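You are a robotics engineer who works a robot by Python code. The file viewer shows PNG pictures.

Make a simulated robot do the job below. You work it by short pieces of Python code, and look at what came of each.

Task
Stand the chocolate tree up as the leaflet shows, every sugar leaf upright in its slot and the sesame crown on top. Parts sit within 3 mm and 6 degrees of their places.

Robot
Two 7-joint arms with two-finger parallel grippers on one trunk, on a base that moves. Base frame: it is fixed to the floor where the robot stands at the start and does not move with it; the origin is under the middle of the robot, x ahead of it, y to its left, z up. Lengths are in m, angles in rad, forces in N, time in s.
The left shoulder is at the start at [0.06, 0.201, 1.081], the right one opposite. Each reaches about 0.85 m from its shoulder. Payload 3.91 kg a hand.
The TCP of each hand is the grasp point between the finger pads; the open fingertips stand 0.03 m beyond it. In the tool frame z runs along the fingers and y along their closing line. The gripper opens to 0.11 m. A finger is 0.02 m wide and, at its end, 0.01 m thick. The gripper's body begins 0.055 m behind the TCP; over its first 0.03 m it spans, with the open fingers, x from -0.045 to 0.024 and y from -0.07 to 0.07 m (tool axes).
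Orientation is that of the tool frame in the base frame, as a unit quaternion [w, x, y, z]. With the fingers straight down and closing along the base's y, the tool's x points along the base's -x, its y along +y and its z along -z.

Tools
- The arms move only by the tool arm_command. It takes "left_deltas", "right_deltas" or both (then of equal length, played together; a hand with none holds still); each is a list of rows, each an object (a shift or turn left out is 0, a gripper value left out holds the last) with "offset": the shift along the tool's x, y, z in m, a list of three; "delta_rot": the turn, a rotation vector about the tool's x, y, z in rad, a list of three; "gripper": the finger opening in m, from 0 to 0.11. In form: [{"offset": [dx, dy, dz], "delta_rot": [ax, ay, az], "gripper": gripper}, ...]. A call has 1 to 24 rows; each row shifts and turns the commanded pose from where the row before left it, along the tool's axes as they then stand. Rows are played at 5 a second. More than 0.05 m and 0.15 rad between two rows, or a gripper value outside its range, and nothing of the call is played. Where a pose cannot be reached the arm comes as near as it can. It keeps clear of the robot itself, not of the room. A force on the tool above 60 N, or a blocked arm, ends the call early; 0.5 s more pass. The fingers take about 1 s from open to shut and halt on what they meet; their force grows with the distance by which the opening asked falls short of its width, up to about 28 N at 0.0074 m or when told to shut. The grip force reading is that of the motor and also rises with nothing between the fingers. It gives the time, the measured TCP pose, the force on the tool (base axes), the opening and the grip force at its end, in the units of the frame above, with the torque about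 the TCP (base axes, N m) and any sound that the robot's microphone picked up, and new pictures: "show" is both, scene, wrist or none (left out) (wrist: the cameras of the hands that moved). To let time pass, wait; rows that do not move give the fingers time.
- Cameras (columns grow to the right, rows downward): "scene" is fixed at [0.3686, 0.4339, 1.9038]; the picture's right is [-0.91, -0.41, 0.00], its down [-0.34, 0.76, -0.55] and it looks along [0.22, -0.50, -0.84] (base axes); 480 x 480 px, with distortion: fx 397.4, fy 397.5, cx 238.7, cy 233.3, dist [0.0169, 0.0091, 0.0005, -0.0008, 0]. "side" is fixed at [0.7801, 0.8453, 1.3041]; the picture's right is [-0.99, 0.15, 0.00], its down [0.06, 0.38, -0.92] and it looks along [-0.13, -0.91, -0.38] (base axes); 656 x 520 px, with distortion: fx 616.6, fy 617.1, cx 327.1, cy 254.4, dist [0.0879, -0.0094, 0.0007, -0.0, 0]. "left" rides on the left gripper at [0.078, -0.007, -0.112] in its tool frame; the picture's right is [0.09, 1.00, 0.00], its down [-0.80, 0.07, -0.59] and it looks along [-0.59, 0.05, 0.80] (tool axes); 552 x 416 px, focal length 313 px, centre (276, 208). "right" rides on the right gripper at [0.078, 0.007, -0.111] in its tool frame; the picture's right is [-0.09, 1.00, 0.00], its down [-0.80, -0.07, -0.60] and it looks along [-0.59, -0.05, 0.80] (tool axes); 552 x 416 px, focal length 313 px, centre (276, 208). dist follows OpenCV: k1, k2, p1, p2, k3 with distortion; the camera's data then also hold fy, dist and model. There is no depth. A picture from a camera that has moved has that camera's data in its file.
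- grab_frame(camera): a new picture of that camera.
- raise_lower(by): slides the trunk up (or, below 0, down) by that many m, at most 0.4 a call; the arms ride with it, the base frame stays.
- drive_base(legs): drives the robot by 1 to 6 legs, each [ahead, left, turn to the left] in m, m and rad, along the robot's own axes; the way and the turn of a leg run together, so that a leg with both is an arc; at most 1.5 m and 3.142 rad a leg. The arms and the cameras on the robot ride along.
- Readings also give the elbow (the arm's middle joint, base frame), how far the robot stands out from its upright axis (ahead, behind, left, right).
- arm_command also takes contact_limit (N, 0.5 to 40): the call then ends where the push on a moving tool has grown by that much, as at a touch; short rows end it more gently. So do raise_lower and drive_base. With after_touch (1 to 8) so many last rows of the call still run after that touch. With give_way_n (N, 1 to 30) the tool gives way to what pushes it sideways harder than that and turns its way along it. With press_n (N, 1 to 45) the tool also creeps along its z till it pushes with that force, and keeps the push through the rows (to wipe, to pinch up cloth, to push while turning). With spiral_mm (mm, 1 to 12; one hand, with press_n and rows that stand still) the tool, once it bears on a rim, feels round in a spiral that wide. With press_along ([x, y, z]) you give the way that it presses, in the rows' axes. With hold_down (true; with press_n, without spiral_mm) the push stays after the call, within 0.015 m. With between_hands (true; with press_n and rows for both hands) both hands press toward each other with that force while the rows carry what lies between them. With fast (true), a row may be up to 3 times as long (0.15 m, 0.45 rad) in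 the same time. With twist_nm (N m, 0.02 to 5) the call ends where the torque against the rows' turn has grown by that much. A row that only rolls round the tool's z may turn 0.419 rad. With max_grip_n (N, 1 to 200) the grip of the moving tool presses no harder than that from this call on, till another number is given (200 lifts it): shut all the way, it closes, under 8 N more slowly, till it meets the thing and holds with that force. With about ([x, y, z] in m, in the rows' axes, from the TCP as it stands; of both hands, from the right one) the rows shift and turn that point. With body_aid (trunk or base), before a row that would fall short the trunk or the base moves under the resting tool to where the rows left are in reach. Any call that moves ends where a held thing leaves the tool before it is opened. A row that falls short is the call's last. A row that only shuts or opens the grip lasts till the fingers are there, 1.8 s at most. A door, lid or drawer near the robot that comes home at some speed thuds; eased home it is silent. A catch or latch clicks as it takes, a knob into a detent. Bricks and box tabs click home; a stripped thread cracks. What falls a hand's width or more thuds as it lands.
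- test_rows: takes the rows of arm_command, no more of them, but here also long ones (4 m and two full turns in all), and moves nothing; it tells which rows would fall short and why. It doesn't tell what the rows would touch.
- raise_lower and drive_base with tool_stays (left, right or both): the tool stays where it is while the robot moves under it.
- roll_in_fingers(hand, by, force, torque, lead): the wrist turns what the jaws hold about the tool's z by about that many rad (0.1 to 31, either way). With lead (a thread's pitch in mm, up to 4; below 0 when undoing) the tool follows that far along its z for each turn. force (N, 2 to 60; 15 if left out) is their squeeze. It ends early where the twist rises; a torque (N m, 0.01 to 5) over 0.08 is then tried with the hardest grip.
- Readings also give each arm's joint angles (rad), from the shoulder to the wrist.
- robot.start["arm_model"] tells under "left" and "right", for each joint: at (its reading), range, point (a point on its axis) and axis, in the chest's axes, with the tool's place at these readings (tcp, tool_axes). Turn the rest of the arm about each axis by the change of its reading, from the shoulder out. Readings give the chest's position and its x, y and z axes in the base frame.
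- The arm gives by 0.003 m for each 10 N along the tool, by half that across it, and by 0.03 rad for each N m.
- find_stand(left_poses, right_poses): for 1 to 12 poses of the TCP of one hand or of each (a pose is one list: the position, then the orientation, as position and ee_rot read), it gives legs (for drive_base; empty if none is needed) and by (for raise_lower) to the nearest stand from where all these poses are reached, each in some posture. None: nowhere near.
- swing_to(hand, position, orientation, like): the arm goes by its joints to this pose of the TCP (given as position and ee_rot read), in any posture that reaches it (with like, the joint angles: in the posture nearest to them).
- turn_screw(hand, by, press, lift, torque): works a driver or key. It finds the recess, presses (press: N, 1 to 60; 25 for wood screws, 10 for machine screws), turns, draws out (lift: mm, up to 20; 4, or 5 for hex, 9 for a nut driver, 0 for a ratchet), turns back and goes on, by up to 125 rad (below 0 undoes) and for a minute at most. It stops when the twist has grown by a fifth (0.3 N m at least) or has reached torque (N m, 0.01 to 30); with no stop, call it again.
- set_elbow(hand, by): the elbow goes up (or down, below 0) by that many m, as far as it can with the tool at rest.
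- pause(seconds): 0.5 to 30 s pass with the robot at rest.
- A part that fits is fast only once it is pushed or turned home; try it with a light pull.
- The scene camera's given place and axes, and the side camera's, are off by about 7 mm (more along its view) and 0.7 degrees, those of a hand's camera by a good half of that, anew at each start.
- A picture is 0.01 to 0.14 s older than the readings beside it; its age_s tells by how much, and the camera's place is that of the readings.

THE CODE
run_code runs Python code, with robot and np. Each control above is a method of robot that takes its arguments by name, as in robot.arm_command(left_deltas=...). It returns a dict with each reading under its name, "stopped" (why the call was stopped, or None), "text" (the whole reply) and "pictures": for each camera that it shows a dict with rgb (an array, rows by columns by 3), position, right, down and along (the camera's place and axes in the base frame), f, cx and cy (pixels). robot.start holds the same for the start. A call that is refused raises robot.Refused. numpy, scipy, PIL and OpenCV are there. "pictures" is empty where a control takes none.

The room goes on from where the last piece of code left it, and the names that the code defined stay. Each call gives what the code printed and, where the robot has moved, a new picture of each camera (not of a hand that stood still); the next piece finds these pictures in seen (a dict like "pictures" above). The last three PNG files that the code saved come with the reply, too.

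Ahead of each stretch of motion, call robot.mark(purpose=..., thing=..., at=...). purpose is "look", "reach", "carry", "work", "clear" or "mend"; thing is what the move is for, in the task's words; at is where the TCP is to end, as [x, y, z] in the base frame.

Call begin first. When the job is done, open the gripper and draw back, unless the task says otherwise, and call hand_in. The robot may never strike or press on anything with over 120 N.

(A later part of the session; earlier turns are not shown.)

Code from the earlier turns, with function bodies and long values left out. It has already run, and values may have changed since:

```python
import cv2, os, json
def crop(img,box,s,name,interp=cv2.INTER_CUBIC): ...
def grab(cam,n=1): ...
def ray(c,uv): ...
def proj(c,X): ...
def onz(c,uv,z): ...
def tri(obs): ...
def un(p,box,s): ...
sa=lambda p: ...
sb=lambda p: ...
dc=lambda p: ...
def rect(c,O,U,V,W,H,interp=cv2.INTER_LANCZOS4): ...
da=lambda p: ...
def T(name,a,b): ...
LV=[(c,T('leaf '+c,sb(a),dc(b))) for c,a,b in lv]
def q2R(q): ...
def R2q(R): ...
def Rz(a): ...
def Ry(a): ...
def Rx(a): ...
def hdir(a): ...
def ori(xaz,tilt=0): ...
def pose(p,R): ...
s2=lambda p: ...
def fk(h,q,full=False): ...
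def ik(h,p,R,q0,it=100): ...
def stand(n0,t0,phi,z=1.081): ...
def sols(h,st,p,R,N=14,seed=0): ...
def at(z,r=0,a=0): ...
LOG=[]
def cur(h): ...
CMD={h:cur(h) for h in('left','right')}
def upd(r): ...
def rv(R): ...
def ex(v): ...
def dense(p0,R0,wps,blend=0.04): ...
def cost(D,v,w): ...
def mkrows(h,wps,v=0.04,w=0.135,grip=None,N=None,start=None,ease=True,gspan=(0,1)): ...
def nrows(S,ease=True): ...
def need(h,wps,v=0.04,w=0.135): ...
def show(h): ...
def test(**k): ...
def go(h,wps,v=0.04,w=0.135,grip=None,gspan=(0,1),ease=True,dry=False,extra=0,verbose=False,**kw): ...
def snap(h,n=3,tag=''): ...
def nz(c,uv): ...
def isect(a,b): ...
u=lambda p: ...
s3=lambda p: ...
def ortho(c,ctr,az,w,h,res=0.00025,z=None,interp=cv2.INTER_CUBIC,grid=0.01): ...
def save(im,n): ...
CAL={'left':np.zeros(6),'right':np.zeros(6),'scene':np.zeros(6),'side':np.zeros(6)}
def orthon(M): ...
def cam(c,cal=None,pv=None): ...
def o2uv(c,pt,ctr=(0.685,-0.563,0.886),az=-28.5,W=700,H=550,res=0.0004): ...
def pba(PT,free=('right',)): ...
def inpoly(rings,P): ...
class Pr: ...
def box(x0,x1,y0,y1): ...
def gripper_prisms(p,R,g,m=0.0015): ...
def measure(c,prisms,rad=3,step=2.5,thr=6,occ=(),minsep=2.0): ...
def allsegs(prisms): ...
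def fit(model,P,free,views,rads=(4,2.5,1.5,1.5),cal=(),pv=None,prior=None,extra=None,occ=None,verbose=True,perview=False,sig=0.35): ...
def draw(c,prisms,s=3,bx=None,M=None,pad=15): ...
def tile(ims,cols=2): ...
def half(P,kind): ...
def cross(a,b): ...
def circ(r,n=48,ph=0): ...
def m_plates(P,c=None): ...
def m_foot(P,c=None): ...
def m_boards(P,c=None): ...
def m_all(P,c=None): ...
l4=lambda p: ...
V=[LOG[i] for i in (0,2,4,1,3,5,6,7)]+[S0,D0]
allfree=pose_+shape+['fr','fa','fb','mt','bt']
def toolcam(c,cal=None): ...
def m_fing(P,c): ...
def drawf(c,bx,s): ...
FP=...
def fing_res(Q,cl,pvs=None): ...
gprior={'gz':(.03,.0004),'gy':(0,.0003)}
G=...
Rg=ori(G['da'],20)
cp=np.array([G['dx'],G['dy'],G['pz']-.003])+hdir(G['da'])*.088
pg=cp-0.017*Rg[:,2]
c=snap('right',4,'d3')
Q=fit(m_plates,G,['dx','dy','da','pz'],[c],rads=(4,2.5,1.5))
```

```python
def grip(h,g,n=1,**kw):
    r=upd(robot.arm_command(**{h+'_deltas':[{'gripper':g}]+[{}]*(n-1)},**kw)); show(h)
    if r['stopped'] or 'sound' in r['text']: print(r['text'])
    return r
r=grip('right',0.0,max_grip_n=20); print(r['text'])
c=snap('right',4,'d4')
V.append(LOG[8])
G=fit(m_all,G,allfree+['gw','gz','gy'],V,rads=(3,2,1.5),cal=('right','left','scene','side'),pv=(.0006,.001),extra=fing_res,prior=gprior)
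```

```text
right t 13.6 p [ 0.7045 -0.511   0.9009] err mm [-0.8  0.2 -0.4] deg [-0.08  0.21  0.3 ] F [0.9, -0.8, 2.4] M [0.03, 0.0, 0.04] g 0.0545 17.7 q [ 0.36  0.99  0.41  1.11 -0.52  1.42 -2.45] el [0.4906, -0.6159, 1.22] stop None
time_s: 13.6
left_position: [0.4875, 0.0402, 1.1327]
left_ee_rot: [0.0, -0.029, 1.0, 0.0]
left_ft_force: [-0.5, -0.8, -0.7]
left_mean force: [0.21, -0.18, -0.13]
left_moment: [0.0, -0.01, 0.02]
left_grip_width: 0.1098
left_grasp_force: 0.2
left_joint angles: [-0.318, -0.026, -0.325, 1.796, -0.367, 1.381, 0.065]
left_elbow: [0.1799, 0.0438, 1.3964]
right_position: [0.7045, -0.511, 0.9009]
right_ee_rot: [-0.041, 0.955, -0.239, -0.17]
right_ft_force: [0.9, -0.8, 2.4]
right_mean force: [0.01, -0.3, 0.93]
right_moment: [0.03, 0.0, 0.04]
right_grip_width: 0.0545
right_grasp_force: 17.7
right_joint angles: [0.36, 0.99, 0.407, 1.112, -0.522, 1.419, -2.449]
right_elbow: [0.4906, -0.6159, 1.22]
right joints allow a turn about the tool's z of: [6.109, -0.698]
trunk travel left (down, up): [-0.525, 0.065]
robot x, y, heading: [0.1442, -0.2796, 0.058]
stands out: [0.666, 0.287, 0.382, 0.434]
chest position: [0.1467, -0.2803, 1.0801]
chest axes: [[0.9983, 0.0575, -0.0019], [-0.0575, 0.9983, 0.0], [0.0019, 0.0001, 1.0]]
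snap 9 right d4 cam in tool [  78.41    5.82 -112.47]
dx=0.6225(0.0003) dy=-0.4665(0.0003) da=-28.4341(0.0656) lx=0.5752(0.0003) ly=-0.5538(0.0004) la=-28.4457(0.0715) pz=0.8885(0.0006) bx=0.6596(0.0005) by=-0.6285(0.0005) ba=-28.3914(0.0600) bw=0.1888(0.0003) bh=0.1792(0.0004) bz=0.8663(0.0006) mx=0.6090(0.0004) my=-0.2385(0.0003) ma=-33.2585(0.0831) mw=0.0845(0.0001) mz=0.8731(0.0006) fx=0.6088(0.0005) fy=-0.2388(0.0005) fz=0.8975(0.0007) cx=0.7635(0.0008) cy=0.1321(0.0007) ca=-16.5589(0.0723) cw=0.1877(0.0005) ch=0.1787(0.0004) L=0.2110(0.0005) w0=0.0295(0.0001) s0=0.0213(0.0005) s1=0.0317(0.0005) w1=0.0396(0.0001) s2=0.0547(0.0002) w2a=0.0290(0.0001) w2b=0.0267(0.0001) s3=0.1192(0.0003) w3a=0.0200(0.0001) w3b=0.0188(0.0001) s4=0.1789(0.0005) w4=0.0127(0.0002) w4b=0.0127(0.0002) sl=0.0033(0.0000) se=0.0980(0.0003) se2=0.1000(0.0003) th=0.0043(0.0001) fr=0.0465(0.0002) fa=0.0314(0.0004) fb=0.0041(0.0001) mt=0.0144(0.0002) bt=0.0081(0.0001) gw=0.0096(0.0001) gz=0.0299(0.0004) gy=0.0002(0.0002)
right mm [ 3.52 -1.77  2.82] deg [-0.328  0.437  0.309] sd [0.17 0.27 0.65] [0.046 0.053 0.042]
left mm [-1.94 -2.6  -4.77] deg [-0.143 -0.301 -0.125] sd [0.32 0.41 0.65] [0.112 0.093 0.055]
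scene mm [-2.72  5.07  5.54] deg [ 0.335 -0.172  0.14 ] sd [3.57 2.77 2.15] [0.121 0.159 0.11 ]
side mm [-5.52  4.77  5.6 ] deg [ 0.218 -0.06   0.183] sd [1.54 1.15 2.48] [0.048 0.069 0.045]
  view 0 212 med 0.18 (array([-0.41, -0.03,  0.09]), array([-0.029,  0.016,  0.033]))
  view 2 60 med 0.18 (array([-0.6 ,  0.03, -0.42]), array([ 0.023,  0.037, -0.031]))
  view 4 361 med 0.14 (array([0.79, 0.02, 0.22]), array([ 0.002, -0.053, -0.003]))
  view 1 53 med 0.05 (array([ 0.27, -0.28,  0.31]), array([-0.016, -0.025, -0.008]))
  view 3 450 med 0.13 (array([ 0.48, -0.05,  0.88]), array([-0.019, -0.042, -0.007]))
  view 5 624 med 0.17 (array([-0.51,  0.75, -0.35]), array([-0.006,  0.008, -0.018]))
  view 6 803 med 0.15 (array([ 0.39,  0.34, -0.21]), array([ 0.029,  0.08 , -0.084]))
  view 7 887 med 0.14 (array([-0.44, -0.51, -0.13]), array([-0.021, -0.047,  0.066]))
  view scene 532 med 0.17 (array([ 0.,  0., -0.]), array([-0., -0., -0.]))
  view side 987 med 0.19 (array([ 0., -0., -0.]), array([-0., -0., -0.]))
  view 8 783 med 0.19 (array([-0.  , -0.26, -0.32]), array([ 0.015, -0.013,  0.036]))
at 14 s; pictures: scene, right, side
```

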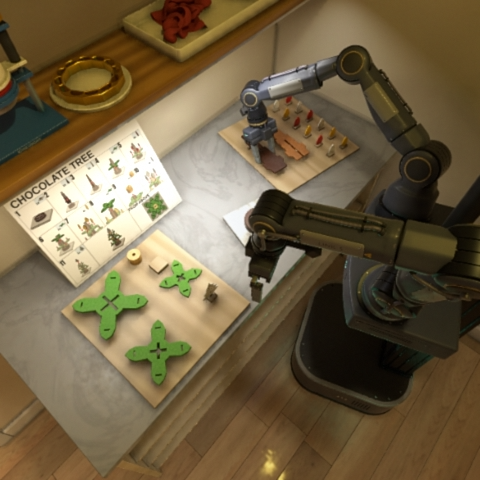

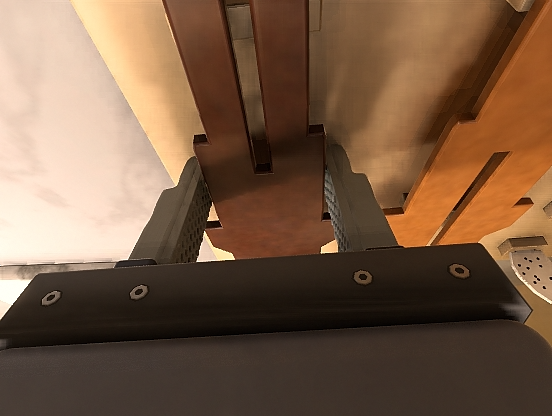

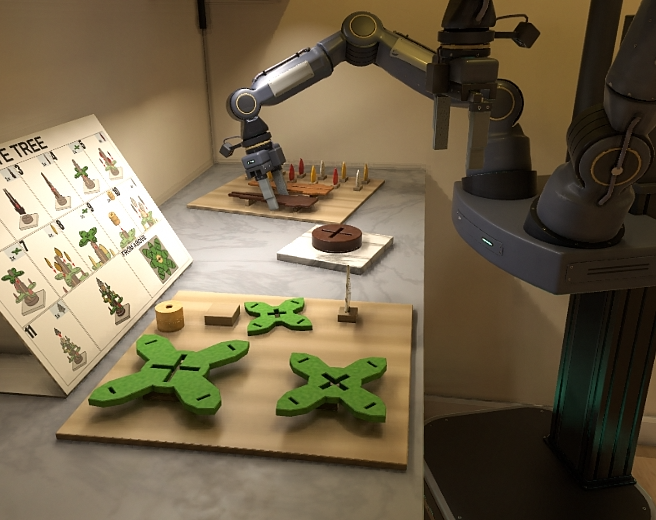

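```python
c=grab('left'); print(c['position'],LOG[4]['position'],c['along'],LOG[4]['along'],c['right'],LOG[4]['right'])
print(LOG[8]['position'],LOG[9]['position'],LOG[8]['along'],LOG[9]['along'])
MOUNT={}
def mount(h):
    vs=[v for v in LOG if v['hand']==h]
    MOUNT[h]=(np.mean([v['R'].T@(v['position']-v['tcp']) for v in vs],0),orthon(np.mean([v['R'].T@np.stack([v['right'],v['down'],v['along']],1) for v in vs],0)))
mount('left');mount('right'); print(MOUNT)
def tcpc(c,pv=False):
    pm,Rm=MOUNT[c['hand']]; R=orthon(np.stack([c['right'],c['down'],c['along']],1))@Rm.T; p=c['position']-R@pm
    if pv and c.get('pv') is not None: p=p+c['pv'][:3]; R=ex(c['pv'][3:])@R
    return p,R
for c in LOG:
    p,R=tcpc(c); print(c['id'],'cam-derived minus cmd',np.round((p-c['cmd'][0])*1e3,2),np.round(np.degrees(rv(R@c['cmd'][1].T)),2),' reading minus cmd',np.round((c['tcp']-c['cmd'][0])*1e3,2))
def P6(P,k): return np.array([P[k+'x'],P[k+'y'],P[k+'z']]),ex(np.radians([P[k+'a'],P[k+'b'],P[k+'c']]))
def six(k): return [k+s for s in 'xyzabc']
def held_fit(c,mk,p0,R0,free='xyzabc',rads=(4,2.5,1.5),prior=None,verbose=True,other=()):
    """fit a part given by mk(R,t)->prisms; start pose p0,R0 (world); rotations are about the part's own axes"""
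    P={'h'+s:0. for s in 'xyzabc'}
    def pose_(P): d,E=P6(P,'h'); return p0+R0@d,R0@E
    def model(P,c=None): p,R=pose_(P); return mk(R,p)
    P=fit(model,P,['h'+s for s in free],c if isinstance(c,list) else [c],rads=rads,prior={'h'+k:v for k,v in (prior or {}).items()},verbose=verbose,occ=lambda c:other)
    return pose_(P)
mk_dark=lambda R,t:[Pr(half(G,'dark'),-G['th']/2,G['th']/2,R,t)]
mk_light=lambda R,t:[Pr(half(G,'light'),-G['th']/2,G['th']/2,R,t)]
c=LOG[9]
p,R=held_fit(c,mk_dark,np.array([G['dx'],G['dy'],G['pz']-G['th']/2]),Rz(G['da']))
pt,Rt=tcpc(c); HELD=(Rt.T@(p-pt),Rt.T@R); print(HELD)
save(draw(c,mk_dark(R,p),900),'a.png')
```

```text
[0.4114 0.0302 1.244 ] [0.4104 0.0288 1.2433] [ 0.5873  0.0873 -0.8047] [ 0.5862  0.0878 -0.8054] [-0.1447  0.9895  0.0018] [-0.1452  0.9895  0.0022]
[ 0.8005 -0.5679  0.9792] [ 0.801  -0.5688  0.9795] [-0.7074  0.4371 -0.5554] [-0.7089  0.4382 -0.5526]
{'left': (array([ 0.0776, -0.0066, -0.1112]), array([[ 0.0866, -0.8014, -0.5919],
       [ 0.9962,  0.069 ,  0.0523],
       [-0.001 , -0.5942,  0.8043]])), 'right': (array([ 0.0781,  0.0068, -0.1112]), array([[-0.0882, -0.801 , -0.5921],
       [ 0.9961, -0.0707, -0.0527],
       [ 0.0003, -0.5944,  0.8042]]))}
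0 cam-derived minus cmd [0.85 0.36 1.16] [ 0.05 -0.11 -0.08]  reading minus cmd [0. 0. 0.]
1 cam-derived minus cmd [ 0.86  0.81 -0.22] [ 0.01 -0.06  0.03]  reading minus cmd [0. 0. 0.]
2 cam-derived minus cmd [-0.78  0.72  1.96] [0.01 0.11 0.14]  reading minus cmd [-0.6  1.4  2.5]
3 cam-derived minus cmd [-2.3   2.1   0.02] [-0.16 -0.3   0.16]  reading minus cmd [-2.2  2.3  0. ]
4 cam-derived minus cmd [-0.69  0.28 -0.63] [0.05 0.11 0.06]  reading minus cmd [0. 0. 0.]
5 cam-derived minus cmd [-0.02  0.21  0.04] [0.08 0.02 0.15]  reading minus cmd [0. 0. 0.]
6 cam-derived minus cmd [-0.45  0.43 -0.09] [-0.27 -0.01  0.23]  reading minus cmd [ 1.2  0.2 -0.7]
7 cam-derived minus cmd [ 0.26  1.27 -0.89] [0.18 0.14 0.23]  reading minus cmd [ 0.1  0.6 -0.1]
8 cam-derived minus cmd [ 0.27  1.57 -0.26] [-0.25 -0.02  0.16]  reading minus cmd [-0.3   1.18  0.66]
9 cam-derived minus cmd [0.56 0.83 0.41] [-0.12  0.12  0.17]  reading minus cmd [-0.8   0.18 -0.44]
hx=-0.0019(0.0002) hy=0.0021(0.0001) hz=-0.0017(0.0005) ha=-0.4231(0.3075) hb=0.3441(0.2038) hc=-0.2668(0.0542)
  view 9 405 med 0.21 
(array([-0.0844, -0.0014,  0.049 ]), array([[ 0.9414,  0.0098, -0.3371],
       [ 0.0087, -1.    , -0.0046],
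       [-0.3371,  0.0014, -0.9415]]))
at 14 s; pictures: a.png
```

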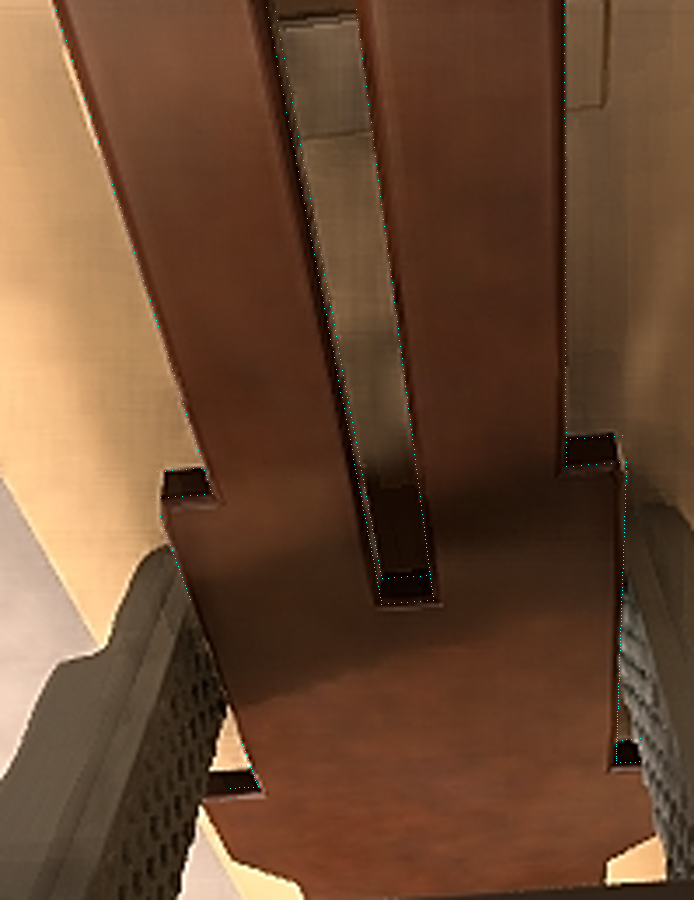

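```python
def fuse(c):
    """average the three noisy pose sources into the picture's camera pose"""
    if 'raw' not in c: c['raw']={k:c[k].copy() for k in('position','right','down','along','tcp','R')}
    r=c['raw']; pm,Rm=MOUNT[c['hand']]; R1=orthon(np.stack([r['right'],r['down'],r['along']],1))@Rm.T; p1=r['position']-R1@pm
    p=(p1+r['tcp'])/2; R=orthon(R1+r['R']); Rc=R@Rm
    c.update(tcp=p,R=R,position=p+R@pm,right=Rc[:,0],down=Rc[:,1],along=Rc[:,2]); c.pop('_R',None); c['pv']=None
for c in LOG: fuse(c)
_snap=snap
def snap(h,n=3,tag=''):
    c=_snap(h,n,tag); fuse(c); print('   fused - cmd',np.round((c['tcp']-c['cmd'][0])*1e3,2),np.round(np.degrees(rv(c['R']@c['cmd'][1].T)),2)); return c
def toolcam(c):
    pm,Rm=MOUNT[c['hand']]; d=dict(c); d.pop('_R',None); d.update(position=pm,right=Rm[:,0],down=Rm[:,1],along=Rm[:,2],tcp=np.zeros(3),R=np.eye(3),pv=None); return d
FP=[(toolcam(tc),sg,sx,uv) for tc,sg,sx,uv in FP]
G=fit(m_all,G,allfree+['gw','gz','gy'],V,rads=(2,1.5),cal=('right','left','scene','side'),pv=(.00045,.0008),extra=fing_res,prior=gprior)
c=LOG[9]
p,R=held_fit(c,mk_dark,np.array([G['dx'],G['dy'],G['pz']-G['th']/2]),Rz(G['da']),prior={'z':(0,.0002),'a':(0,.2),'b':(0,.1)})
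HELD=(c['R'].T@(p-c['tcp']),c['R'].T@R); print(HELD)
def tcp_for(p,R,H=None):
    H=H or HELD; Rt=R@H[1].T; return np.array(p,float)-Rt@H[0],Rt
def upright(naz):  # plate's length up, its normal toward azimuth naz
    x=np.array([0,0,1.]); z=hdir(naz); return np.stack([x,np.cross(z,x),z],1)
FOOT=np.array([(G['fx']+G['mx'])/2,(G['fy']+G['my'])/2,G['fz']]); FA=G['ma']
p0,R0=CMD['right']
pe,Re=tcp_for(FOOT+[0,0,.025]-hdir(FA+90)*.085-hdir(FA)*.035,upright(FA+180))
wr=[(p0+[0,0,.06],R0,0.03),(pe,Re)]
wl=[([0.55,0.16,1.09],ori(275,0))]
N=max(need('left',wl),need('right',wr,.03,.11)); print(N,pe)
rl=mkrows('left',wl,N=N,grip=.07); rr=mkrows('right',wr,.03,.11,N=N)
test(left=rl,right=rr)
D=dense(p0,R0,wr)
print([np.round([(p+R@(HELD[0]+HELD[1]@[s,0,0]))[2] for s in (0,.21)],3).tolist() for p,R,u_ in D[::12]])
```

```text
dx=0.6223(0.0003) dy=-0.4668(0.0003) da=-28.4596(0.0598) lx=0.5750(0.0003) ly=-0.5541(0.0003) la=-28.4681(0.0657) pz=0.8889(0.0005) bx=0.6595(0.0004) by=-0.6289(0.0004) ba=-28.4227(0.0543) bw=0.1890(0.0003) bh=0.1793(0.0004) bz=0.8666(0.0005) mx=0.6091(0.0003) my=-0.2386(0.0003) ma=-33.2940(0.0793) mw=0.0846(0.0001) mz=0.8734(0.0005) fx=0.6088(0.0004) fy=-0.2388(0.0005) fz=0.8979(0.0006) cx=0.7640(0.0008) cy=0.1320(0.0006) ca=-16.6057(0.0702) cw=0.1877(0.0005) ch=0.1788(0.0004) L=0.2112(0.0005) w0=0.0295(0.0001) s0=0.0211(0.0005) s1=0.0321(0.0005) w1=0.0396(0.0001) s2=0.0547(0.0002) w2a=0.0290(0.0001) w2b=0.0267(0.0001) s3=0.1193(0.0002) w3a=0.0200(0.0001) w3b=0.0189(0.0001) s4=0.1790(0.0005) w4=0.0127(0.0002) w4b=0.0127(0.0002) sl=0.0033(0.0000) se=0.0994(0.0003) se2=0.1000(0.0003) th=0.0043(0.0001) fr=0.0465(0.0002) fa=0.0313(0.0004) fb=0.0041(0.0001) mt=0.0144(0.0002) bt=0.0081(0.0001) gw=0.0096(0.0001) gz=0.0299(0.0004) gy=0.0003(0.0002)
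right mm [ 3.98 -1.59  2.46] deg [-0.341  0.415  0.316] sd [0.15 0.27 0.6 ] [0.042 0.046 0.039]
left mm [-2.1  -2.75 -5.21] deg [-0.218 -0.255 -0.108] sd [0.29 0.38 0.62] [0.098 0.082 0.051]
scene mm [-3.13  5.28  4.8 ] deg [ 0.359 -0.159  0.185] sd [3.51 2.74 2.07] [0.12  0.157 0.109]
side mm [-6.52  4.51  5.09] deg [ 0.221 -0.02   0.204] sd [1.47 1.11 2.41] [0.048 0.066 0.045]
  view 0 219 med 0.2 (array([-0.03, -0.17,  0.27]), array([-0.037, -0.009,  0.031]))
  view 2 61 med 0.17 (array([-0.49,  0.09, -0.38]), array([ 0.02 ,  0.037, -0.017]))
  view 4 361 med 0.14 (array([ 0.42,  0.12, -0.04]), array([ 0.017, -0.029, -0.016]))
  view 1 54 med 0.06 (array([ 0.31, -0.23,  0.32]), array([-0.016, -0.03 , -0.007]))
  view 3 447 med 0.13 (array([ 0.52, -0.41,  0.84]), array([-0.032, -0.05 , -0.024]))
  view 5 628 med 0.17 (array([-0.55,  0.52, -0.17]), array([0.002, 0.018, 0.011]))
  view 6 805 med 0.16 (array([-0.24,  0.19,  0.22]), array([ 0.026,  0.087, -0.09 ]))
  view 7 876 med 0.14 (array([-0.23, -0.13, -0.39]), array([-0.012, -0.054,  0.063]))
  view scene 532 med 0.19 (array([ 0.,  0., -0.]), array([-0., -0., -0.]))
  view side 988 med 0.2 (array([ 0., -0., -0.]), array([-0., -0., -0.]))
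  view 8 782 med 0.19 (array([ 0.27,  0.02, -0.62]), array([ 0.004, -0.013,  0.019]))
hx=-0.0007(0.0002) hy=0.0001(0.0002) hz=-0.0006(0.0002) ha=-0.0713(0.1602) hb=0.3612(0.0798) hc=0.2527(0.0740)
  view 9 368 med 0.55 
(array([-0.0836,  0.0002,  0.0467]), array([[ 0.9413,  0.0006, -0.3377],
       [ 0.0012, -1.    ,  0.0016],
       [-0.3377, -0.002 , -0.9413]]))
18 [ 0.5201 -0.2816  1.0173]
every row is in reach
[[0.886, 0.885], [0.898, 0.897], [0.91, 0.909], [0.922, 0.921], [0.931, 0.932], [0.937, 0.941], [0.929, 0.993], [0.916, 1.039], [0.909, 1.079], [0.911, 1.111], [0.923, 1.133]]
at 14 s; pictures: scene, side
```

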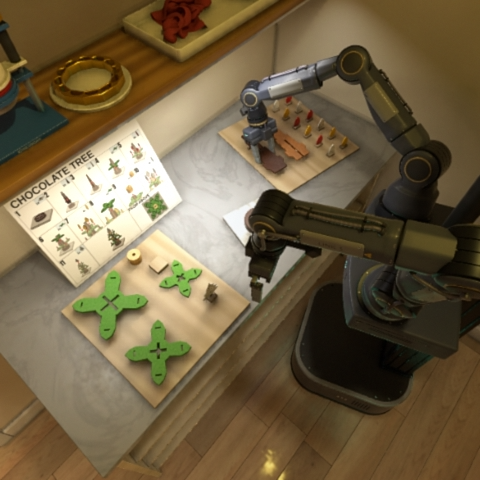

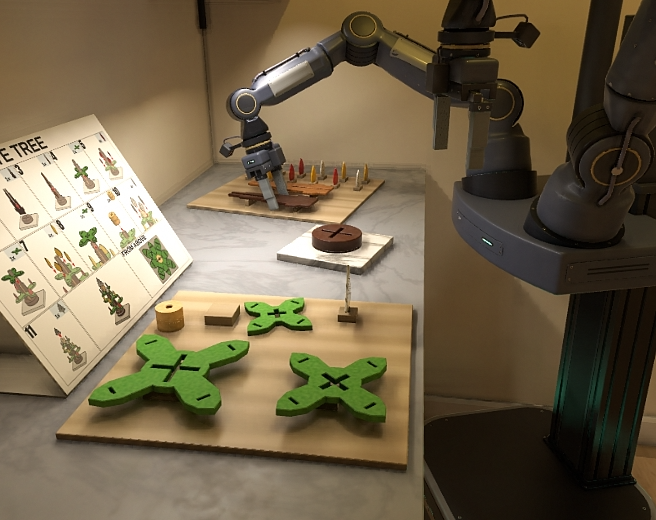

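```python
pe,Re=tcp_for(FOOT+[0,0,.014],upright(FA+180))
wr=[(p0+[0,0,.08],R0,0.04),(pe+[0,0,.025],Re,.02),(pe,Re)]
N=max(need('left',wl),need('right',wr,.03,.11)); print(N,pe)
rl=mkrows('left',wl,N=N,grip=.07); rr=mkrows('right',wr,.03,.11,N=N)
D=dense(p0,R0,wr)
print([np.round([(p+R@(HELD[0]+HELD[1]@[s,0,0]))[2] for s in (0,.21)],3).tolist() for p,R,u_ in D[::12]])
tr=robot.test_rows(left_deltas=rl,right_deltas=rr)['text']; print(tr)
assert 'every row' in tr
robot.mark(purpose='carry',thing='dark trunk half',at=(pe-[0,0,.036]).tolist())
r=upd(robot.arm_command(left_deltas=rl,right_deltas=rr))
CMD['left']=(np.array(wl[0][0]),wl[0][1]); CMD['right']=(pe,Re)
show('left'); show('right')
snap('left',4,'L1'); c=snap('right',4,'d5')
def fixed(n=6):
    s=grab('scene',n); d=grab('side',n); s['hand']='scene'; d['hand']='side'; return s,d
Sx,Dx=fixed()
```

```text
19 [ 0.596  -0.2298  1.0063]
[[0.886, 0.885], [0.902, 0.901], [0.918, 0.917], [0.934, 0.933], [0.946, 0.947], [0.954, 0.96], [0.948, 1.012], [0.933, 1.056], [0.926, 1.095], [0.927, 1.126], [0.933, 1.143], [0.93, 1.14], [0.927, 1.137], [0.922, 1.132], [0.917, 1.127], [0.912, 1.122]]
every row is in reach
left t 18.5 p [0.5497 0.1607 1.0914] err mm [-0.3  0.7  1.4] deg [-0.09  0.24 -0.22] F [-0.7, -0.6, -0.3] M [0.02, 0.0, 0.0] g 0.0702 0.0 q [-0.11  0.27 -0.56  1.5  -0.18  1.27  1.22] el [0.2783, 0.0338, 1.3901] stop None
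right t 18.5 p [ 0.5939 -0.2288  1.0049] err mm [-2.1  1.  -1.4] deg [-0.11  0.08  0.14] F [0.2, -0.6, -0.9] M [0.01, 0.03, 0.01] g 0.0543 16.9 q [-0.86  1.04  0.1   1.77 -1.52  1.55 -0.62] el [0.3993, -0.3198, 1.3152] stop None
snap 10 left L1 cam in tool [  77.59   -6.6  -109.43]
   fused - cmd [-0.36  0.68  0.53] [-0.07  0.16 -0.07]
snap 11 right d5 cam in tool [  78.35    6.38 -112.62]
   fused - cmd [-2.47  1.47 -1.05] [-0.11  0.06  0.16]
at 19 s; pictures: scene, right, left, side
```

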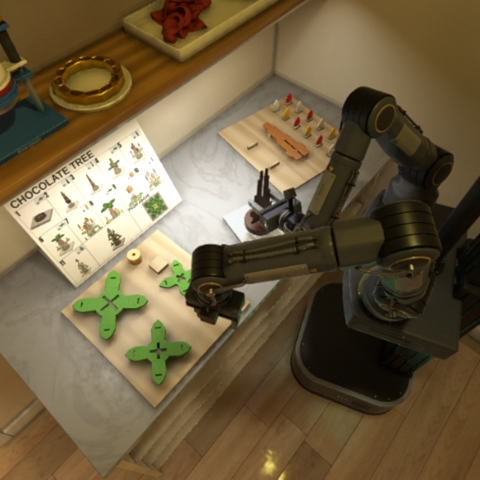

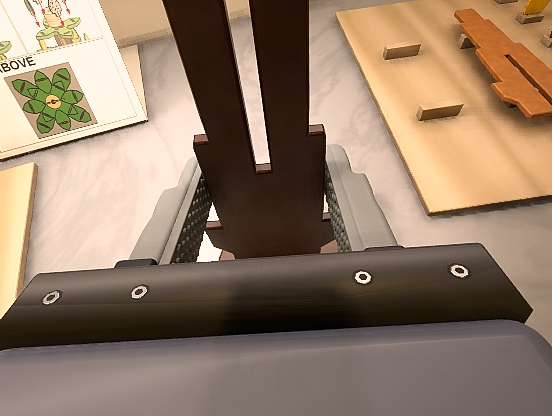

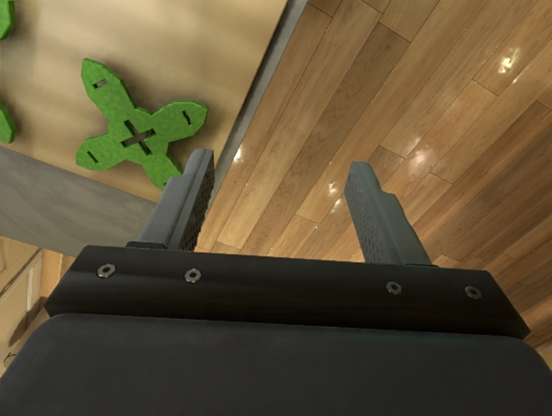

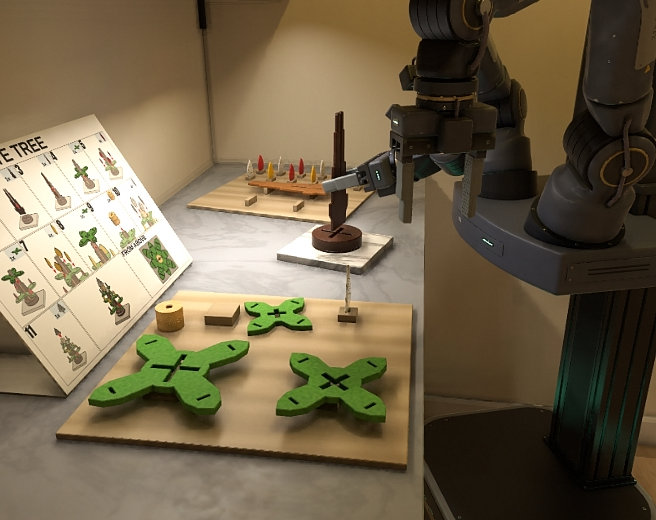

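```python
tc=toolcam(c)
ph,Rh=held_fit(tc,mk_dark,HELD[0],HELD[1],rads=(4,2.5,1.5,1.5))
print('in hand',ph,Rh)
def rep(p,R,ref=None,az=None):
    ref=FOOT if ref is None else ref; az=FA if az is None else az
    print('  fwd/left/up mm',np.round(Rz(az).T@(p-ref)*1e3,2),'rot(fwd,left,up) deg',np.round(np.degrees(Rz(az).T@rv(R@upright(az+180).T)),2))
rep(c['tcp']+c['R']@HELD[0],c['R']@HELD[1]); rep(c['tcp']+c['R']@ph,c['R']@Rh)
pw,Rw=c['tcp']+c['R']@ph,c['R']@Rh
Q=fit(lambda P,c:m_foot(P),G,['mx','my','fx','fy'],[Dx,Sx],rads=(2,1.5),occ=lambda c_:mk_dark(Rw,pw)+gripper_prisms(c['tcp'],c['R'],c['g']))
p2,R2=held_fit([Dx,Sx],mk_dark,pw,Rw,rads=(2.5,1.5,1.5),other=gripper_prisms(c['tcp'],c['R'],c['g']),prior={'a':(0,.3),'x':(0,.001),'y':(0,.001),'b':(0,.5),'c':(0,.3)}); rep(p2,R2)
save(tile([draw(tc,mk_dark(Rh,ph),800),draw(Dx,mk_dark(R2,p2)+m_foot(G),6,bx=(300,100,380,260))]),'a.png')
```

```text
hx=-0.0014(0.0002) hy=0.0013(0.0001) hz=-0.0024(0.0005) ha=0.1137(0.2353) hb=-0.1942(0.2085) hc=-0.4674(0.0510)
  view 11 409 med 0.12 
in hand [-0.0842 -0.0011  0.0494] [[ 0.9401  0.0076 -0.3409]
 [ 0.0094 -0.9999  0.0036]
 [-0.3408 -0.0066 -0.9401]]
  fwd/left/up mm [-2.85 -0.3  12.95] rot(fwd,left,up) deg [-0.13 -0.01  0.16]
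  fwd/left/up mm [-0.51  0.98 11.52] rot(fwd,left,up) deg [ 0.34 -0.2   0.28]
mx=0.6106(0.0004) my=-0.2390(0.0004) fx=0.6096(0.0006) fy=-0.2391(0.0007)
  view side 179 med 0.17 
  view scene 50 med 0.49 
hx=0.0004(0.0009) hy=0.0003(0.0008) hz=0.0026(0.0006) ha=0.0617(0.2576) hb=0.0069(0.2076) hc=0.0982(0.2566)
  view side 89 med 0.21 
  view scene 42 med 0.65 
  fwd/left/up mm [-3.06  1.22 11.92] rot(fwd,left,up) deg [ 0.24 -0.2   0.34]
at 19 s; pictures: a.png
```

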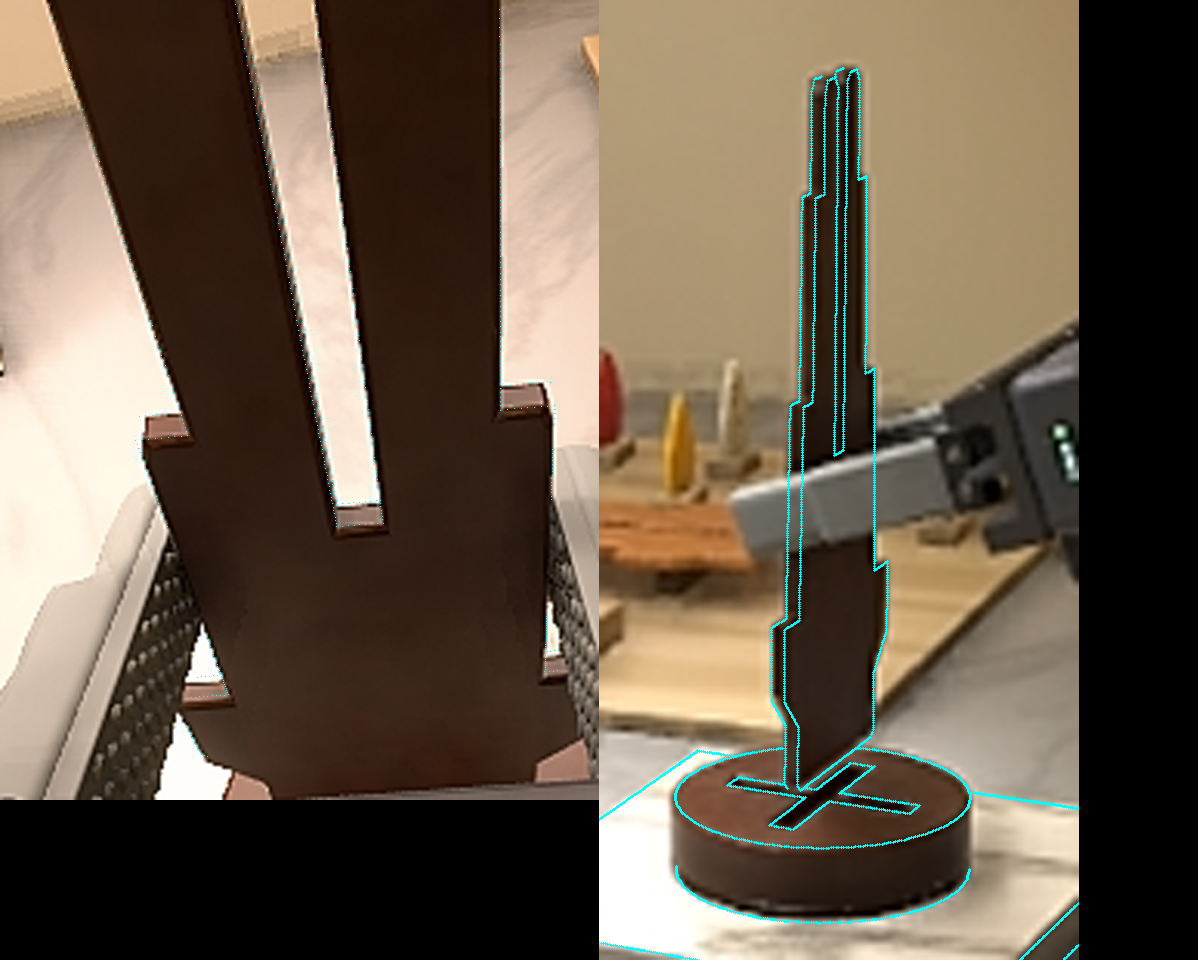

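```python
def nudge(h,d,rot=(0,0,0),about=None,az=0):
    """new command: shift d (mm) and turn rot (deg) in axes turned by az, about a world point"""
    p,R=CMD[h]; E=ex(Rz(az)@np.radians(rot)); o=p if about is None else np.array(about)
    return o+E@(p-o)+Rz(az)@np.array(d)*1e-3,E@R
pn,Rn=nudge('right',(3.1,-0.9,-9.0),(-.3,.1,-.25),pw,FA)
go('right',[(pn,Rn)],v=.005)
c=snap('right',4,'d6'); Sx,Dx=fixed()
HELD2=(np.array([-.0835,-.0010,.0471]),Rh)
pw,Rw=c['tcp']+c['R']@HELD2[0],c['R']@HELD2[1]; rep(pw,Rw)
p2,R2=held_fit([Dx],mk_dark,pw,Rw,free='zb',rads=(2.5,1.5,1.5),other=gripper_prisms(c['tcp'],c['R'],c['g']),prior={'b':(0,.3)}); rep(p2,R2)
Q=fit(lambda P,c:m_foot(P),G,['mx','my','fx'],[Dx],rads=(2,1.5),occ=lambda c_:mk_dark(Rw,pw)+gripper_prisms(c['tcp'],c['R'],c['g']))
crop(Dx['rgb'],(305,195,370,255),14,'a.png')
```

```text
right t 19.8 p [ 0.5978 -0.2297  0.9957] err mm [-0.8  2.1 -1.7] deg [ 0.15  0.01 -0.04] F [-0.2, 0.8, -0.7] M [0.03, 0.0, -0.02] g 0.0543 16.9 q [-0.85  1.06  0.1   1.76 -1.52  1.54 -0.6 ] el [0.4061, -0.3148, 1.3127] stop None
snap 12 right d6 cam in tool [  77.41    7.03 -111.22]
   fused - cmd [-0.83  1.93 -1.86] [ 0.1  -0.06 -0.07]
  fwd/left/up mm [1.75 1.66 3.09] rot(fwd,left,up) deg [ 0.28 -0.09 -0.21]
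hz=0.0010(0.0004) hb=0.0186(0.1640)
  view side 89 med 0.26 
  fwd/left/up mm [0.71 1.66 3.09] rot(fwd,left,up) deg [ 0.28 -0.07 -0.21]
mx=0.6106(0.0004) my=-0.2391(0.0004) fx=0.6099(0.0007)
  view side 174 med 0.19
at 20 s; pictures: scene, right, side, a.png
```

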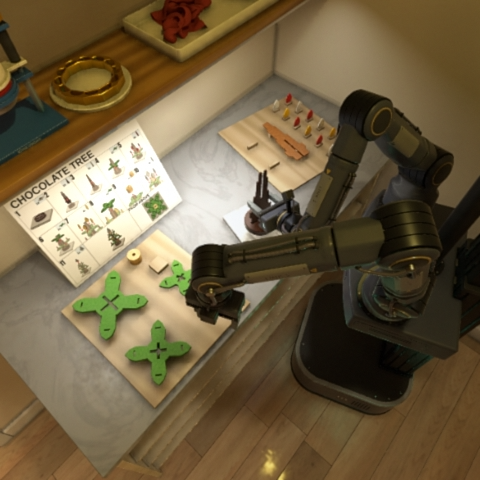

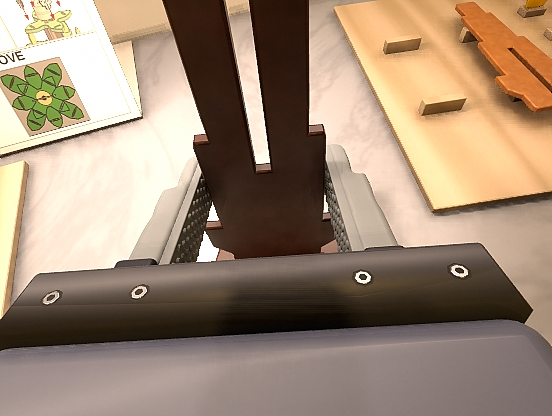

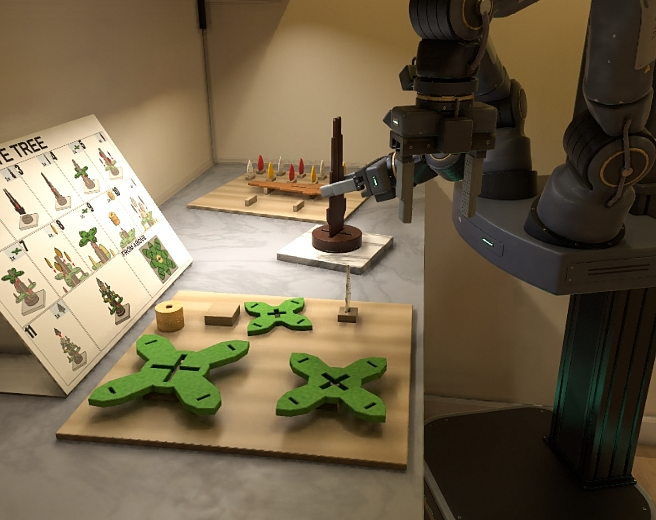

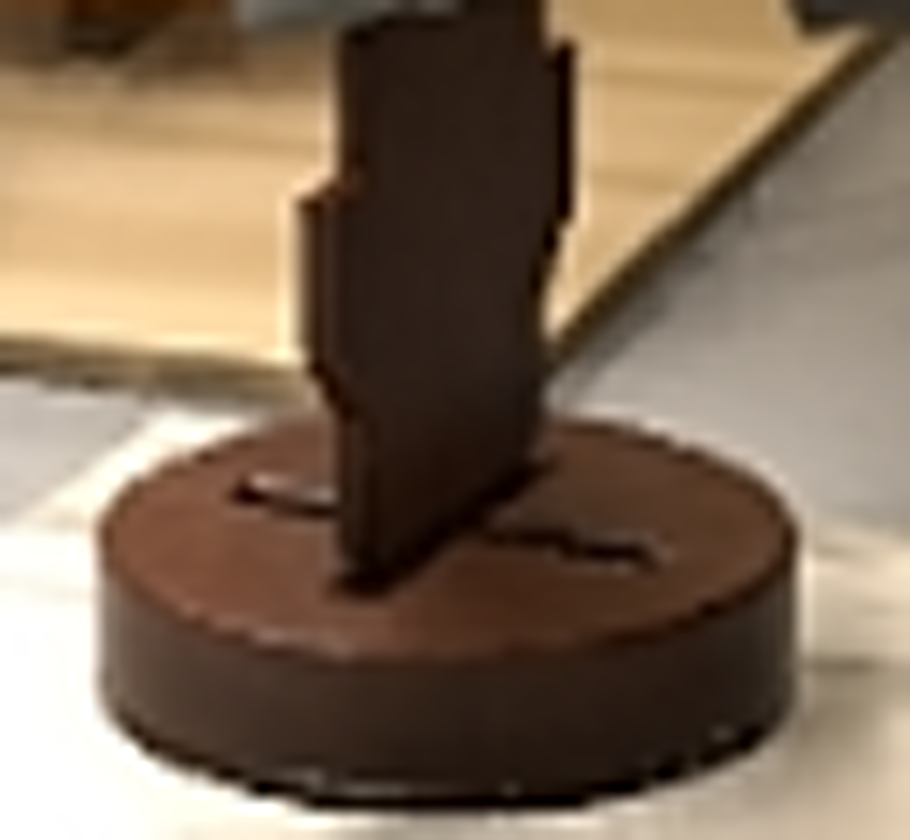

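```python
def steps(h,ds,limit=3.0,**kw):
    """world steps in mm, orientation kept"""
    p,R=CMD[h]; rows=[{'offset':(R.T@np.array(d,float)*1e-3).tolist()} for d in ds]
    if limit: kw['contact_limit']=limit
    r=upd(robot.arm_command(**{h+'_deltas':rows},**kw))
    CMD[h]=(p+np.sum(np.array(ds,float),0)*1e-3,R); show(h)
    if r['stopped'] or 'sound' in r['text']: print('\n'.join(l for l in r['text'].split('\n') if not l.startswith(('left_','right_','chest','stands','robot x','trunk','left j','right j'))))
    return r
side=Rz(FA)@np.array([0,-.4,0])
ds=[side+[0,0,-1.2]]*2+[[0,0,-1.5]]*3+[[0,0,-3]]*4+[[0,0,-1.2]]*8
r=steps('right',ds,3.0)
c=snap('right',4,'d7'); Sx,Dx=fixed()
pw,Rw=c['tcp']+c['R']@HELD2[0],c['R']@HELD2[1]; rep(pw,Rw)
crop(Dx['rgb'],(295,105,385,260),6,'a.png')
```

```text
right t 23.4 p [ 0.5966 -0.2314  0.9717] err mm [-1.5  1.1  2.8] deg [ 0.15  0.01 -0.04] F [-0.1, 0.6, -0.9] M [-0.01, -0.01, 0.05] g 0.0543 16.9 q [-0.83  1.12  0.1   1.76 -1.55  1.54 -0.55] el [0.4134, -0.3065, 1.2964] stop stopped in row 16 (right hand): the force on the tool changed by as much as was asked; the commanded pose now lies on the row's line, as far along as the tool got
time_s: 23.4
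stopped in row 16 (right hand): the force on the tool changed by as much as was asked; the commanded pose now lies on the row's line, as far along as the tool got
snap 13 right d7 cam in tool [  78.98    5.18 -112.47]
   fused - cmd [-1.31  1.88  3.59] [ 0.1  -0.06 -0.04]
  fwd/left/up mm [  1.38   0.57 -19.95] rot(fwd,left,up) deg [ 0.28 -0.09 -0.18]
at 23 s; pictures: scene, right, side, a.png
```

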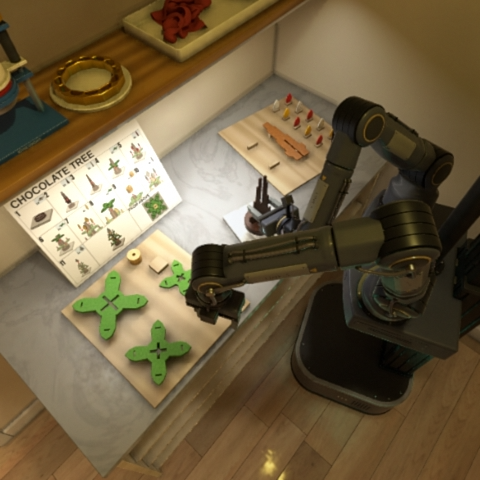

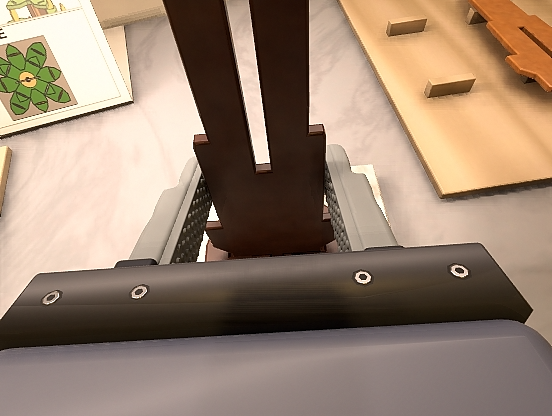

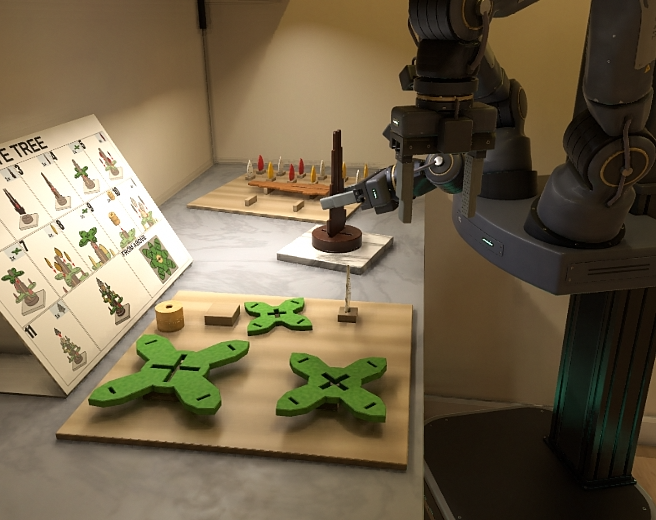

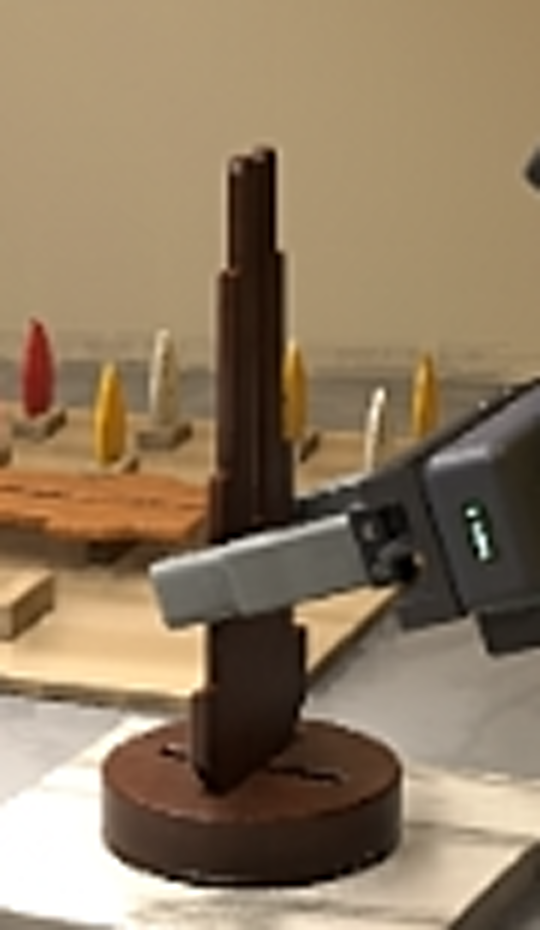

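```python
def gboxes(g):
    b=[(-.045,.025,-.072,.072,-.125,-.054),(.058,.115,-.025,.025,-.15,-.10),(-.045,.045,-.045,.045,-.17,-.125),(-.055,.055,-.055,.055,-.26,-.17),(.02,.07,-.01,.01,-.155,-.135)]
    for s in (1,-1):
        for th,z1,wd in ((.0105,.030,.0098),(.016,.010,.0105),(.021,-.012,.012)):
            b.append((-wd,wd,min(s*g/2,s*(g/2+th)),max(s*g/2,s*(g/2+th)),-.055,z1))
    return np.array(b)
def cloud(prisms,ds=0.003):
    out=[]
    for p in prisms:
        A,B=p.segs()
        for a,b in zip(A,B): out.append(a+(b-a)*np.linspace(0,1,max(2,int(np.linalg.norm(b-a)/ds)+1))[:,None])
        lo,hi=p.rings[0].min(0),p.rings[0].max(0); g=np.stack(np.meshgrid(np.arange(lo[0],hi[0],.006),np.arange(lo[1],hi[1],.006)),-1).reshape(-1,2); g=g[inpoly(p.rings,g)]
        out.append(np.c_[g,np.full(len(g),p.z1)]@p.R.T+p.t)
    return np.concatenate(out)
def gdist(p,R,g,pts):
    x=(pts-p)@R; B=gboxes(g); c=(B[:,0::2]+B[:,1::2])/2; hh=(B[:,1::2]-B[:,0::2])/2
    q=abs(x[None]-c[:,None])-hh[:,None]; d=np.linalg.norm(np.maximum(q,0),axis=2)+np.minimum(q.max(2),0)
    return d.min(1)
def clear(h,wps,g,pts,n=14,start=None):
    D=dense(*(start or CMD[h]),wps); s=cost(D,.04,.135); idx=np.searchsorted(s,np.linspace(0,s[-1]*.9999,n*4))
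    d=np.array([gdist(D[i][0],D[i][1],g,pts) for i in idx]); dd=d.min(1).reshape(n,4).min(1)
    print('clear mm',np.round(dd*1e3).astype(int),'worst box',d.min(0).argmin())
def resync(h,c,bias,axis=(0,0,1)):
    a=np.array(axis,float); p,R=CMD[h]; CMD[h]=(p+a*((c['tcp']-bias-p)@a),R)
resync('right',c,np.array([0,0,-.0008]))
Z0=FOOT[2]-0.0205
def leafpoly(P):
    return None
LEAFPTS=np.concatenate([x+[.005,-.0,.002]+np.array([[0,0,-z]])+hdir(61.5)*w for _,x in LV for z,ww in ((0,0),(.01,.008),(.02,.012),(.03,.012),(.045,.015)) for w in (-ww,0,ww)])
DARK=(np.r_[FOOT[:2],Z0],upright(FA+180))
Rg=ori(G['la'],30)
cp=np.array([G['lx'],G['ly'],G['pz']-G['th']/2])+hdir(G['la'])*.097
pg=cp-0.017*Rg[:,2]; print(pg,'lowest corner',(pg+Rg@[.0096,0,.03])[2],(pg+Rg@[-.0096,0,.03])[2])
p0,R0=CMD['right']
pre=pg-0.075*Rg[:,2]
wr=[(p0-hdir(FA)*.045+[0,0,.01],R0,.02),(np.array([.56,-.39,1.0]),ori(-31,-40),.08),(pre,Rg)]
obs=np.r_[cloud(mk_dark(DARK[1],DARK[0])+m_foot(G)+m_plates(G)[1:]),LEAFPTS]
clear('right',wr,.076,obs); clear('right',[(pg,Rg)],.074,obs,start=(pre,Rg))
go('right',wr,grip=.074,dry=True)
```

```text
[ 0.6678 -0.6044  0.9015] lowest corner 0.8707191939006959 0.8803191939006959
clear mm [ 9  3 -4 -4 22 51 72 74 66 63 58 54 50 47] worst box 8
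clear mm [45 41 37 31 26 21 18 14 11 10 10  9  9  9] worst box 8
16 rows
every row is in reach
at 23 s; pictures: scene, side
```

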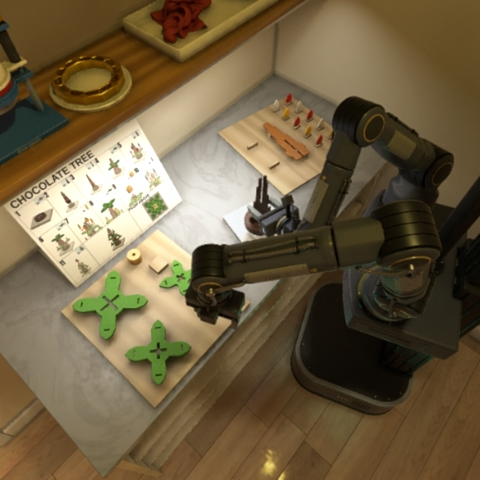

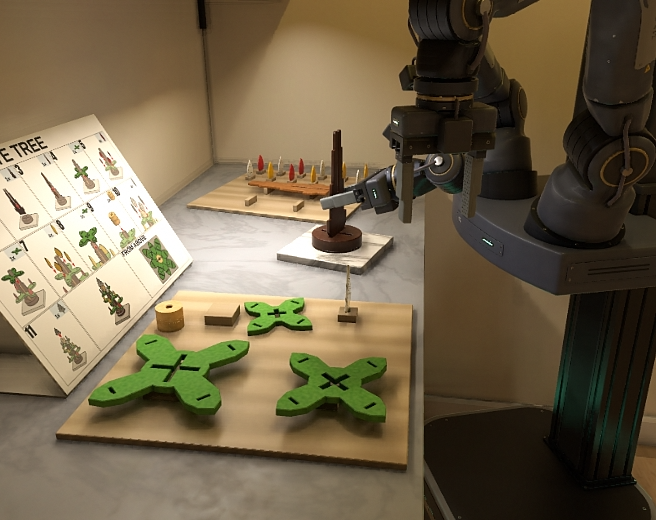

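```python
back=p0-hdir(FA)*.06+[0,0,.015]
w1=[(back,R0)]
w2=[(np.array([.50,-.34,1.0]),ori(-31,-55),.08),(pre,Rg)]
clear('right',w1,.076,obs); clear('right',w2,.074,obs,start=(back,R0))
rows=mkrows('right',w1)+mkrows('right',w2,start=(back,R0)); tr=robot.test_rows(right_deltas=rows[:24])['text']; print(len(rows),tr); assert 'every row' in tr
robot.mark(purpose='clear',thing='dark trunk half',at=back.tolist())
grip('right',.074)
go('right',w1,v=.025); c=snap('right',4,'d8'); Sx,Dx=fixed()
```

```text
clear mm [ 9  9  9  9  9 10 11 14 17 21 25 28 33 37] worst box 8
clear mm [31 22 20 45 68 77 87 71 63 60 56 52 49 47] worst box 8
19 every row is in reach
right t 24.1 p [ 0.5976 -0.2298  0.9727] err mm [-0.5  2.7 -0.6] deg [-0.   -0.05  0.16] F [-0.8, 0.2, -0.5] M [0.0, -0.01, 0.01] g 0.0742 0.0 q [-0.83  1.12  0.1   1.75 -1.55  1.54 -0.55] el [0.4134, -0.3065, 1.2964] stop None
right t 25.6 p [ 0.5463 -0.1982  0.9871] err mm [-1.7  1.4 -1.2] deg [-0.   -0.05  0.16] F [-0.4, 0.3, 0.5] M [0.01, -0.01, 0.0] g 0.0742 0.1 q [-0.94  1.12  0.17  1.74 -1.44  1.63 -0.54] el [0.3872, -0.2866, 1.3019] stop None
snap 14 right d8 cam in tool [  79.54    6.41 -109.33]
   fused - cmd [-0.73  0.75 -0.81] [ 0.   -0.03  0.05]
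at 26 s; pictures: scene, right, side
```

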